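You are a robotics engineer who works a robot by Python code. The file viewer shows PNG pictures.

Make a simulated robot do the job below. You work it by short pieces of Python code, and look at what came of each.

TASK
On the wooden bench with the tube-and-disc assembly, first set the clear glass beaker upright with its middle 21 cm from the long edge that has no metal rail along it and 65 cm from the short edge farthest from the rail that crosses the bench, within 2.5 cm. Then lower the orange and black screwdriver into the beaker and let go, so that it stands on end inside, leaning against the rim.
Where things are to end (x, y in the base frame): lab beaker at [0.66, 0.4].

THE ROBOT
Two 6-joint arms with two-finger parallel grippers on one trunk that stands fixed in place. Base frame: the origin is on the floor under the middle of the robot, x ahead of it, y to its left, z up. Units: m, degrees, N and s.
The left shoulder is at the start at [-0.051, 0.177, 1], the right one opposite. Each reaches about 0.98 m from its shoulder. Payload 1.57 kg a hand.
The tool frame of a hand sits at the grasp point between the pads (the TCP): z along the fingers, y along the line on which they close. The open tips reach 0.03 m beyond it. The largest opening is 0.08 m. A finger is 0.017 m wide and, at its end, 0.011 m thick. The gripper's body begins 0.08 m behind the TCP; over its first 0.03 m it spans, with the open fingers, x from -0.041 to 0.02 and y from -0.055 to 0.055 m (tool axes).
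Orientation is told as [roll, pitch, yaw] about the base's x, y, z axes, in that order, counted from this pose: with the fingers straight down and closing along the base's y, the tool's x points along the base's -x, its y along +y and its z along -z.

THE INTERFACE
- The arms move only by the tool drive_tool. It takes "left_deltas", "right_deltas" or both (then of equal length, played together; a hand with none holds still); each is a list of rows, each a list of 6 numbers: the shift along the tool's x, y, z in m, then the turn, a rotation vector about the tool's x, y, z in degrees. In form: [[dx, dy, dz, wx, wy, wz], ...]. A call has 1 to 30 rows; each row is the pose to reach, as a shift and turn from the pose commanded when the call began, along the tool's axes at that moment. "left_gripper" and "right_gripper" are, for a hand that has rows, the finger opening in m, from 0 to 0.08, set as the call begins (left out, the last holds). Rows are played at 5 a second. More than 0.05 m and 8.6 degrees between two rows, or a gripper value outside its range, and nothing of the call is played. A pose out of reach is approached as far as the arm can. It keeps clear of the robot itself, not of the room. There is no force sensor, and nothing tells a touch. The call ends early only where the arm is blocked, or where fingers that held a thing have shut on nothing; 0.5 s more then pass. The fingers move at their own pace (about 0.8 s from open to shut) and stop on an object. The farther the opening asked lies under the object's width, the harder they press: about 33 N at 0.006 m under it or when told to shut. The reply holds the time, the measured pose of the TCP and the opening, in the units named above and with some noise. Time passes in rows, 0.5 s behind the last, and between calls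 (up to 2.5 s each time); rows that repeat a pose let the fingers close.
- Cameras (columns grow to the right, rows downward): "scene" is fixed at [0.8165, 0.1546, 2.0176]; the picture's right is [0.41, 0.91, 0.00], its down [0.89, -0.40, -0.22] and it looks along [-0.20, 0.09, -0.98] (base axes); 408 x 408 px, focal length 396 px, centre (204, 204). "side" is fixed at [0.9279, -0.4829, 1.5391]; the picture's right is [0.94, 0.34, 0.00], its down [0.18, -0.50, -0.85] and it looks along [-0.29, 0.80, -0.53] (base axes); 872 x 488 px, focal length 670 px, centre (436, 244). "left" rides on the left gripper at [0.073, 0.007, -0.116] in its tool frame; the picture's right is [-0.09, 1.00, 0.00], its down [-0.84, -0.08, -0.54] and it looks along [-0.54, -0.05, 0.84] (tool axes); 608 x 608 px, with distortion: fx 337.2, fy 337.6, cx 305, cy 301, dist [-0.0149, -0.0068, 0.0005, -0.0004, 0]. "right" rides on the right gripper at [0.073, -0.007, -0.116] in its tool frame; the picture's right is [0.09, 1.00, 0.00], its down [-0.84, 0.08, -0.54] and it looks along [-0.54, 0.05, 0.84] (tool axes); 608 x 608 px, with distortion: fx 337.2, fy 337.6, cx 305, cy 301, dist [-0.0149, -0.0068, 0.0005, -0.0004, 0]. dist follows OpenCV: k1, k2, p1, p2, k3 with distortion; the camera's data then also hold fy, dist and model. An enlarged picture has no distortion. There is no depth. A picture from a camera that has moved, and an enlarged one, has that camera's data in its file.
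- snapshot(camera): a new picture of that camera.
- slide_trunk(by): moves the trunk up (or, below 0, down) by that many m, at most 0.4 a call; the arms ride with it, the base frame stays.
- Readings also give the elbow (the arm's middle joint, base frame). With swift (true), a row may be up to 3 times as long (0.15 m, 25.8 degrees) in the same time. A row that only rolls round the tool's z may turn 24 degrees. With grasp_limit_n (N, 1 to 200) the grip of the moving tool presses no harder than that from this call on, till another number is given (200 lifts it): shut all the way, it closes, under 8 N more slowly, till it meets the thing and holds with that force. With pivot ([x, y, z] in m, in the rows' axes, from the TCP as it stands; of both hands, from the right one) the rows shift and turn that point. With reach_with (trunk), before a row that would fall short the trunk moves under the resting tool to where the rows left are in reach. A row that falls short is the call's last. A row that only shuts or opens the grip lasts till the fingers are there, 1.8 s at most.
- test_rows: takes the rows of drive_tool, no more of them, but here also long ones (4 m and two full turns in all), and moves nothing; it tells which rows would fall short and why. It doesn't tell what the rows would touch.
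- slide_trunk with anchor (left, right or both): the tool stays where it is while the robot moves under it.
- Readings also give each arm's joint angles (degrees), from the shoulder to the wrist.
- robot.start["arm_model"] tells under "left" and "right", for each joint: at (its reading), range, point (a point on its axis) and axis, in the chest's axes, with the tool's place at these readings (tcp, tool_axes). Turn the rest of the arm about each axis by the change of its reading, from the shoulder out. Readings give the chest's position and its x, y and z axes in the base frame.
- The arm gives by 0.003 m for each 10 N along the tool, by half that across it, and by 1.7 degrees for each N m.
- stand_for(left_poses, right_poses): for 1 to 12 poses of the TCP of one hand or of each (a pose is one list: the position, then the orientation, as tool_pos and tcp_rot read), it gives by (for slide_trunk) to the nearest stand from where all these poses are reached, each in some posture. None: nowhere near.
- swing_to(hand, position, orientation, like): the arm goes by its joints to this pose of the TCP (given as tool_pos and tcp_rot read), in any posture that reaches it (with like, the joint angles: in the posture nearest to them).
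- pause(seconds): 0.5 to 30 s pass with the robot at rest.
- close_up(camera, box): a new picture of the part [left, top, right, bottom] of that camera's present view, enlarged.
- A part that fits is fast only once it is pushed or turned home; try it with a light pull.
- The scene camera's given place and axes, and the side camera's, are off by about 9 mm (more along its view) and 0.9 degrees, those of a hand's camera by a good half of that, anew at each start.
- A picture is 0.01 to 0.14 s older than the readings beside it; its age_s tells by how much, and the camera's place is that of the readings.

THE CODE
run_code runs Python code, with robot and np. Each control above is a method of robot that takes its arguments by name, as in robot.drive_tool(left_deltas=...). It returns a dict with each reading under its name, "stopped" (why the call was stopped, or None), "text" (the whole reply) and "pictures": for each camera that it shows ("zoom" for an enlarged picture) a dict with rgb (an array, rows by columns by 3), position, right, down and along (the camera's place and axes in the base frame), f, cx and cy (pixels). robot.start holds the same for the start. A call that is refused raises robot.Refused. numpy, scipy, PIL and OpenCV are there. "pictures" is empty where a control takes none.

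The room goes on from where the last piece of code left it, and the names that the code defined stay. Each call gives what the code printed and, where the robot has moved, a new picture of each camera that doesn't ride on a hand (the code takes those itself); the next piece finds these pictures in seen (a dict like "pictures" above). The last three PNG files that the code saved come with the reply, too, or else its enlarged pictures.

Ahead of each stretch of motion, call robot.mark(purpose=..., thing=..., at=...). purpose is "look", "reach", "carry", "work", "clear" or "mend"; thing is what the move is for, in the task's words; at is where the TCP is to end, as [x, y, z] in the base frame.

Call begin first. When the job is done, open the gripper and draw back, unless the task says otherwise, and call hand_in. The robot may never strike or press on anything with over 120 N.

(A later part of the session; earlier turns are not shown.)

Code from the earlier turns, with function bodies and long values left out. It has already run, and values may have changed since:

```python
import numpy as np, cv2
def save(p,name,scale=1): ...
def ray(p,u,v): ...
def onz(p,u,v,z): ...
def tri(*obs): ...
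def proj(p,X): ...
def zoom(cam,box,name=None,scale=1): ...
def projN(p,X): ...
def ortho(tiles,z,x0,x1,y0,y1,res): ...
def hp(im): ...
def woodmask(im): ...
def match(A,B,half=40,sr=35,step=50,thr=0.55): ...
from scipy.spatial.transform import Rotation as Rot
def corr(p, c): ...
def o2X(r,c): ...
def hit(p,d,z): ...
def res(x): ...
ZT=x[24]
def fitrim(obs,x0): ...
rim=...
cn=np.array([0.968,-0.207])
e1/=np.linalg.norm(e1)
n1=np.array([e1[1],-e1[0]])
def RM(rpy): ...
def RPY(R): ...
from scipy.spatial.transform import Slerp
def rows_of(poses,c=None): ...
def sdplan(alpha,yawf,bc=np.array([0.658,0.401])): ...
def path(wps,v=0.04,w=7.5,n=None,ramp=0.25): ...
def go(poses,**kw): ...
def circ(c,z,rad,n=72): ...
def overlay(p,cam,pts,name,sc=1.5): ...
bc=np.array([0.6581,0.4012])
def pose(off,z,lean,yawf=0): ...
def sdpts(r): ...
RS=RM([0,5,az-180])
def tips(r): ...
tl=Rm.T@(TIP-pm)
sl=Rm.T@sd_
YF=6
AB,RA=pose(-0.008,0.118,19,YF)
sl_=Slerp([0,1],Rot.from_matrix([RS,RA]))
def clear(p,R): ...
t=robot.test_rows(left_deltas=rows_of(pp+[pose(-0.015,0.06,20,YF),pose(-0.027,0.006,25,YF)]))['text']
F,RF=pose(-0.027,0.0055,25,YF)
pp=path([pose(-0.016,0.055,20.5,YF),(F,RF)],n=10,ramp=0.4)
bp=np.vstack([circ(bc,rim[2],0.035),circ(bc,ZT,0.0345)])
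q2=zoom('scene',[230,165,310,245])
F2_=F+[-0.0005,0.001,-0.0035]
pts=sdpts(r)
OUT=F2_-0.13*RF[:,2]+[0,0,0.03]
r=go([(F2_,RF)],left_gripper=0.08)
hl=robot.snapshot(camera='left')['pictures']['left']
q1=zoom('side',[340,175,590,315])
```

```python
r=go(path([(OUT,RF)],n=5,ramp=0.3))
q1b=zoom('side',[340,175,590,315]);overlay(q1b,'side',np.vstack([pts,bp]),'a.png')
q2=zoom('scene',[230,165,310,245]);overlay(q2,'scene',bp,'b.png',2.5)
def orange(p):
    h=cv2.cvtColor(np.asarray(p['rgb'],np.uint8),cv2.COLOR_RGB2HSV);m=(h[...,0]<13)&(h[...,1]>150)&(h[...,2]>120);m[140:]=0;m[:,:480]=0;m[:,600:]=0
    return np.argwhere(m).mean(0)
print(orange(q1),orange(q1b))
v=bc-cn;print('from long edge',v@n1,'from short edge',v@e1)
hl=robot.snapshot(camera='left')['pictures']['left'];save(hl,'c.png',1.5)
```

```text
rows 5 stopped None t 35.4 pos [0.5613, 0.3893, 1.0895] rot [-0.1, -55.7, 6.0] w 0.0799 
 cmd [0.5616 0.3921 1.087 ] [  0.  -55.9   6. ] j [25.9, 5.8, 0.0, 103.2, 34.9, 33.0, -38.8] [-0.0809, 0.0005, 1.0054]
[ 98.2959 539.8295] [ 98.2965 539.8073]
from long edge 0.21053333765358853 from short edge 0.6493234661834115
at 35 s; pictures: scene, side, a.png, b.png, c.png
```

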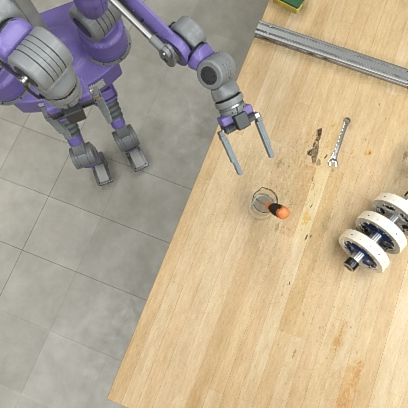

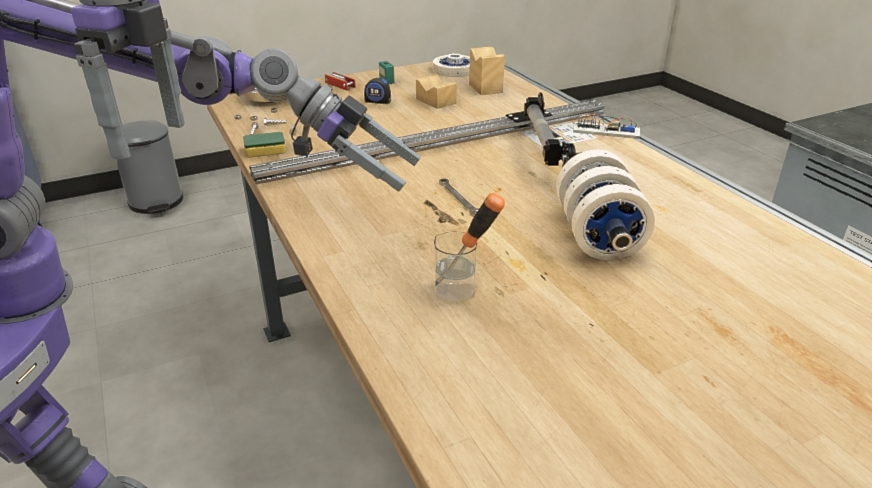

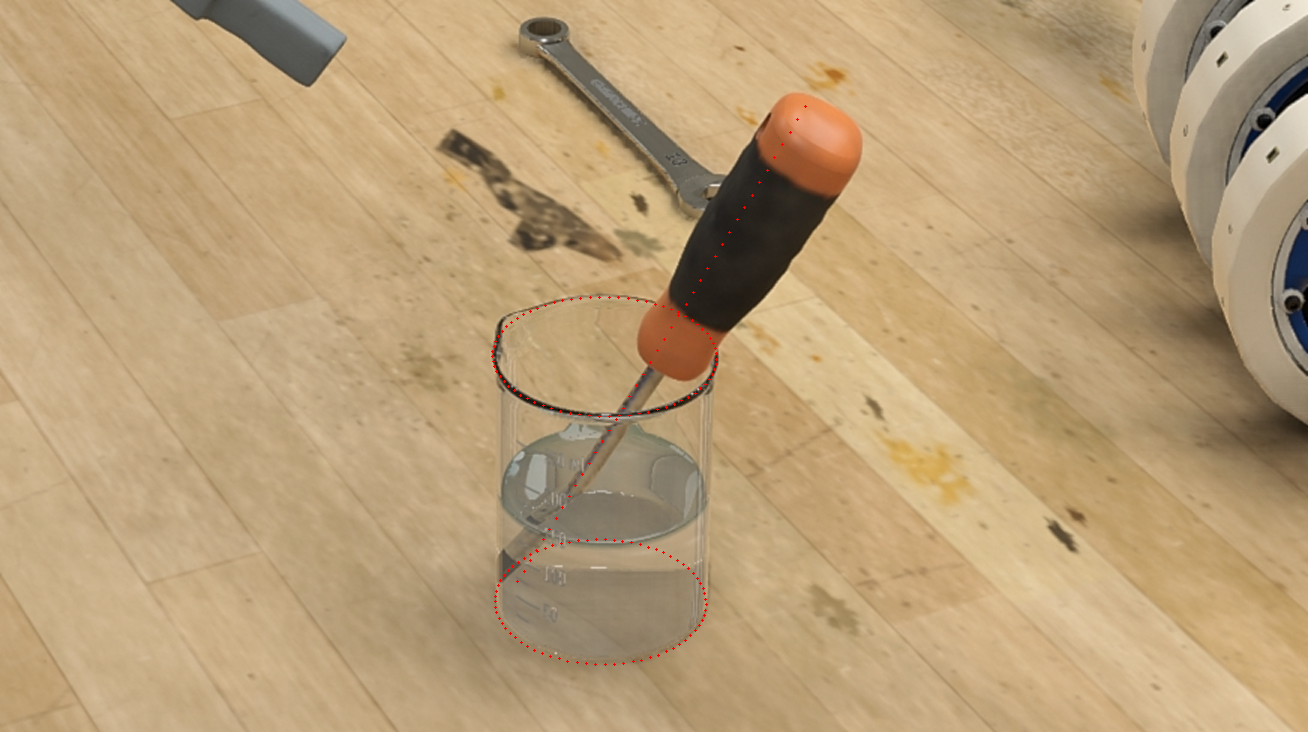

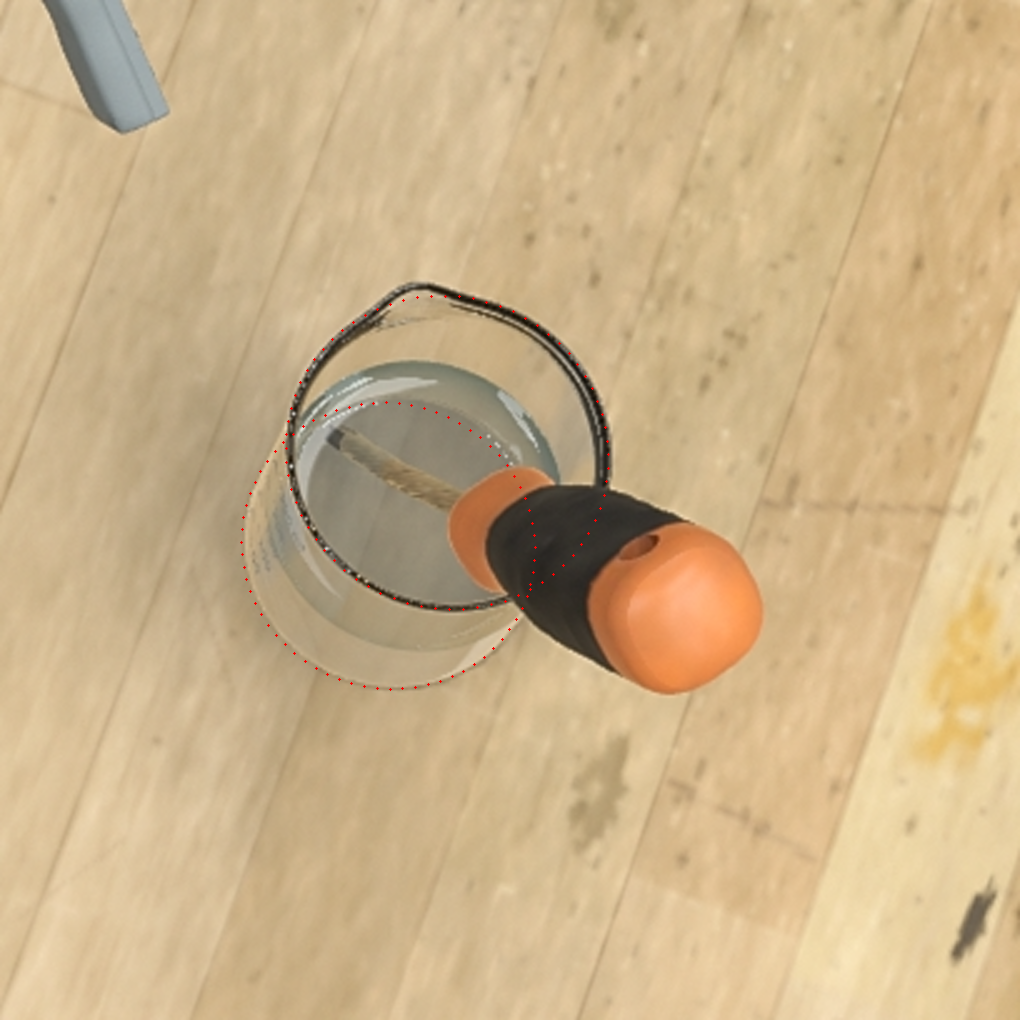

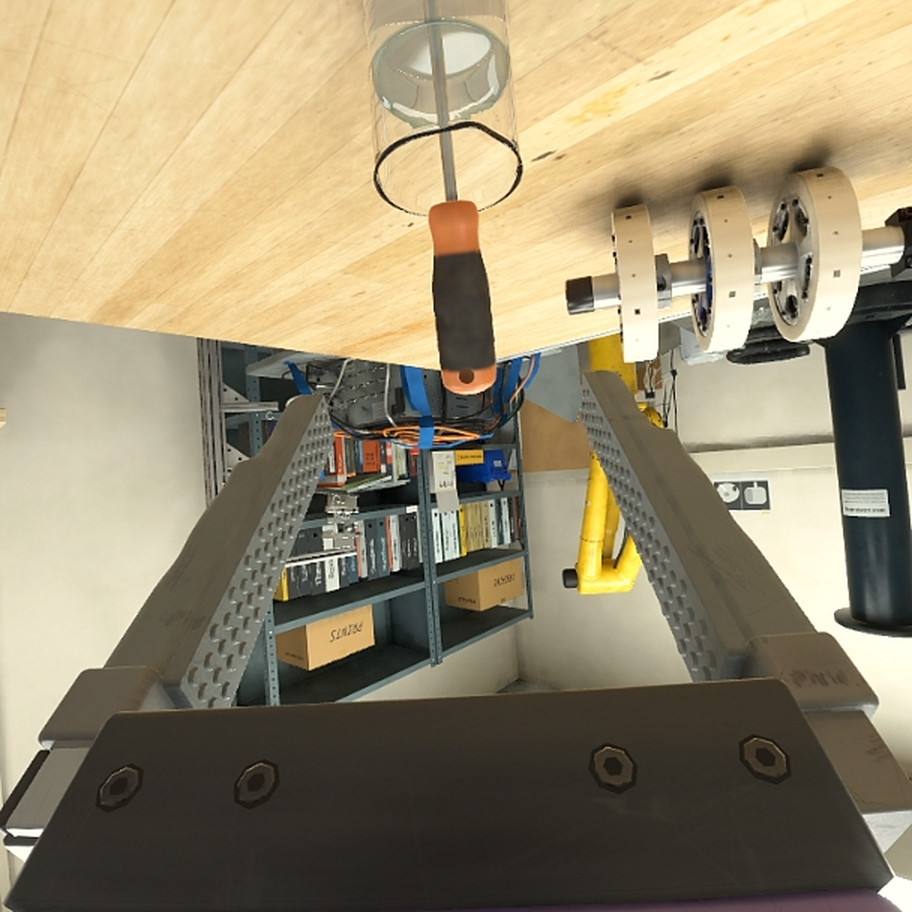

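Request:
hand_in()

```text
Handed in.
```

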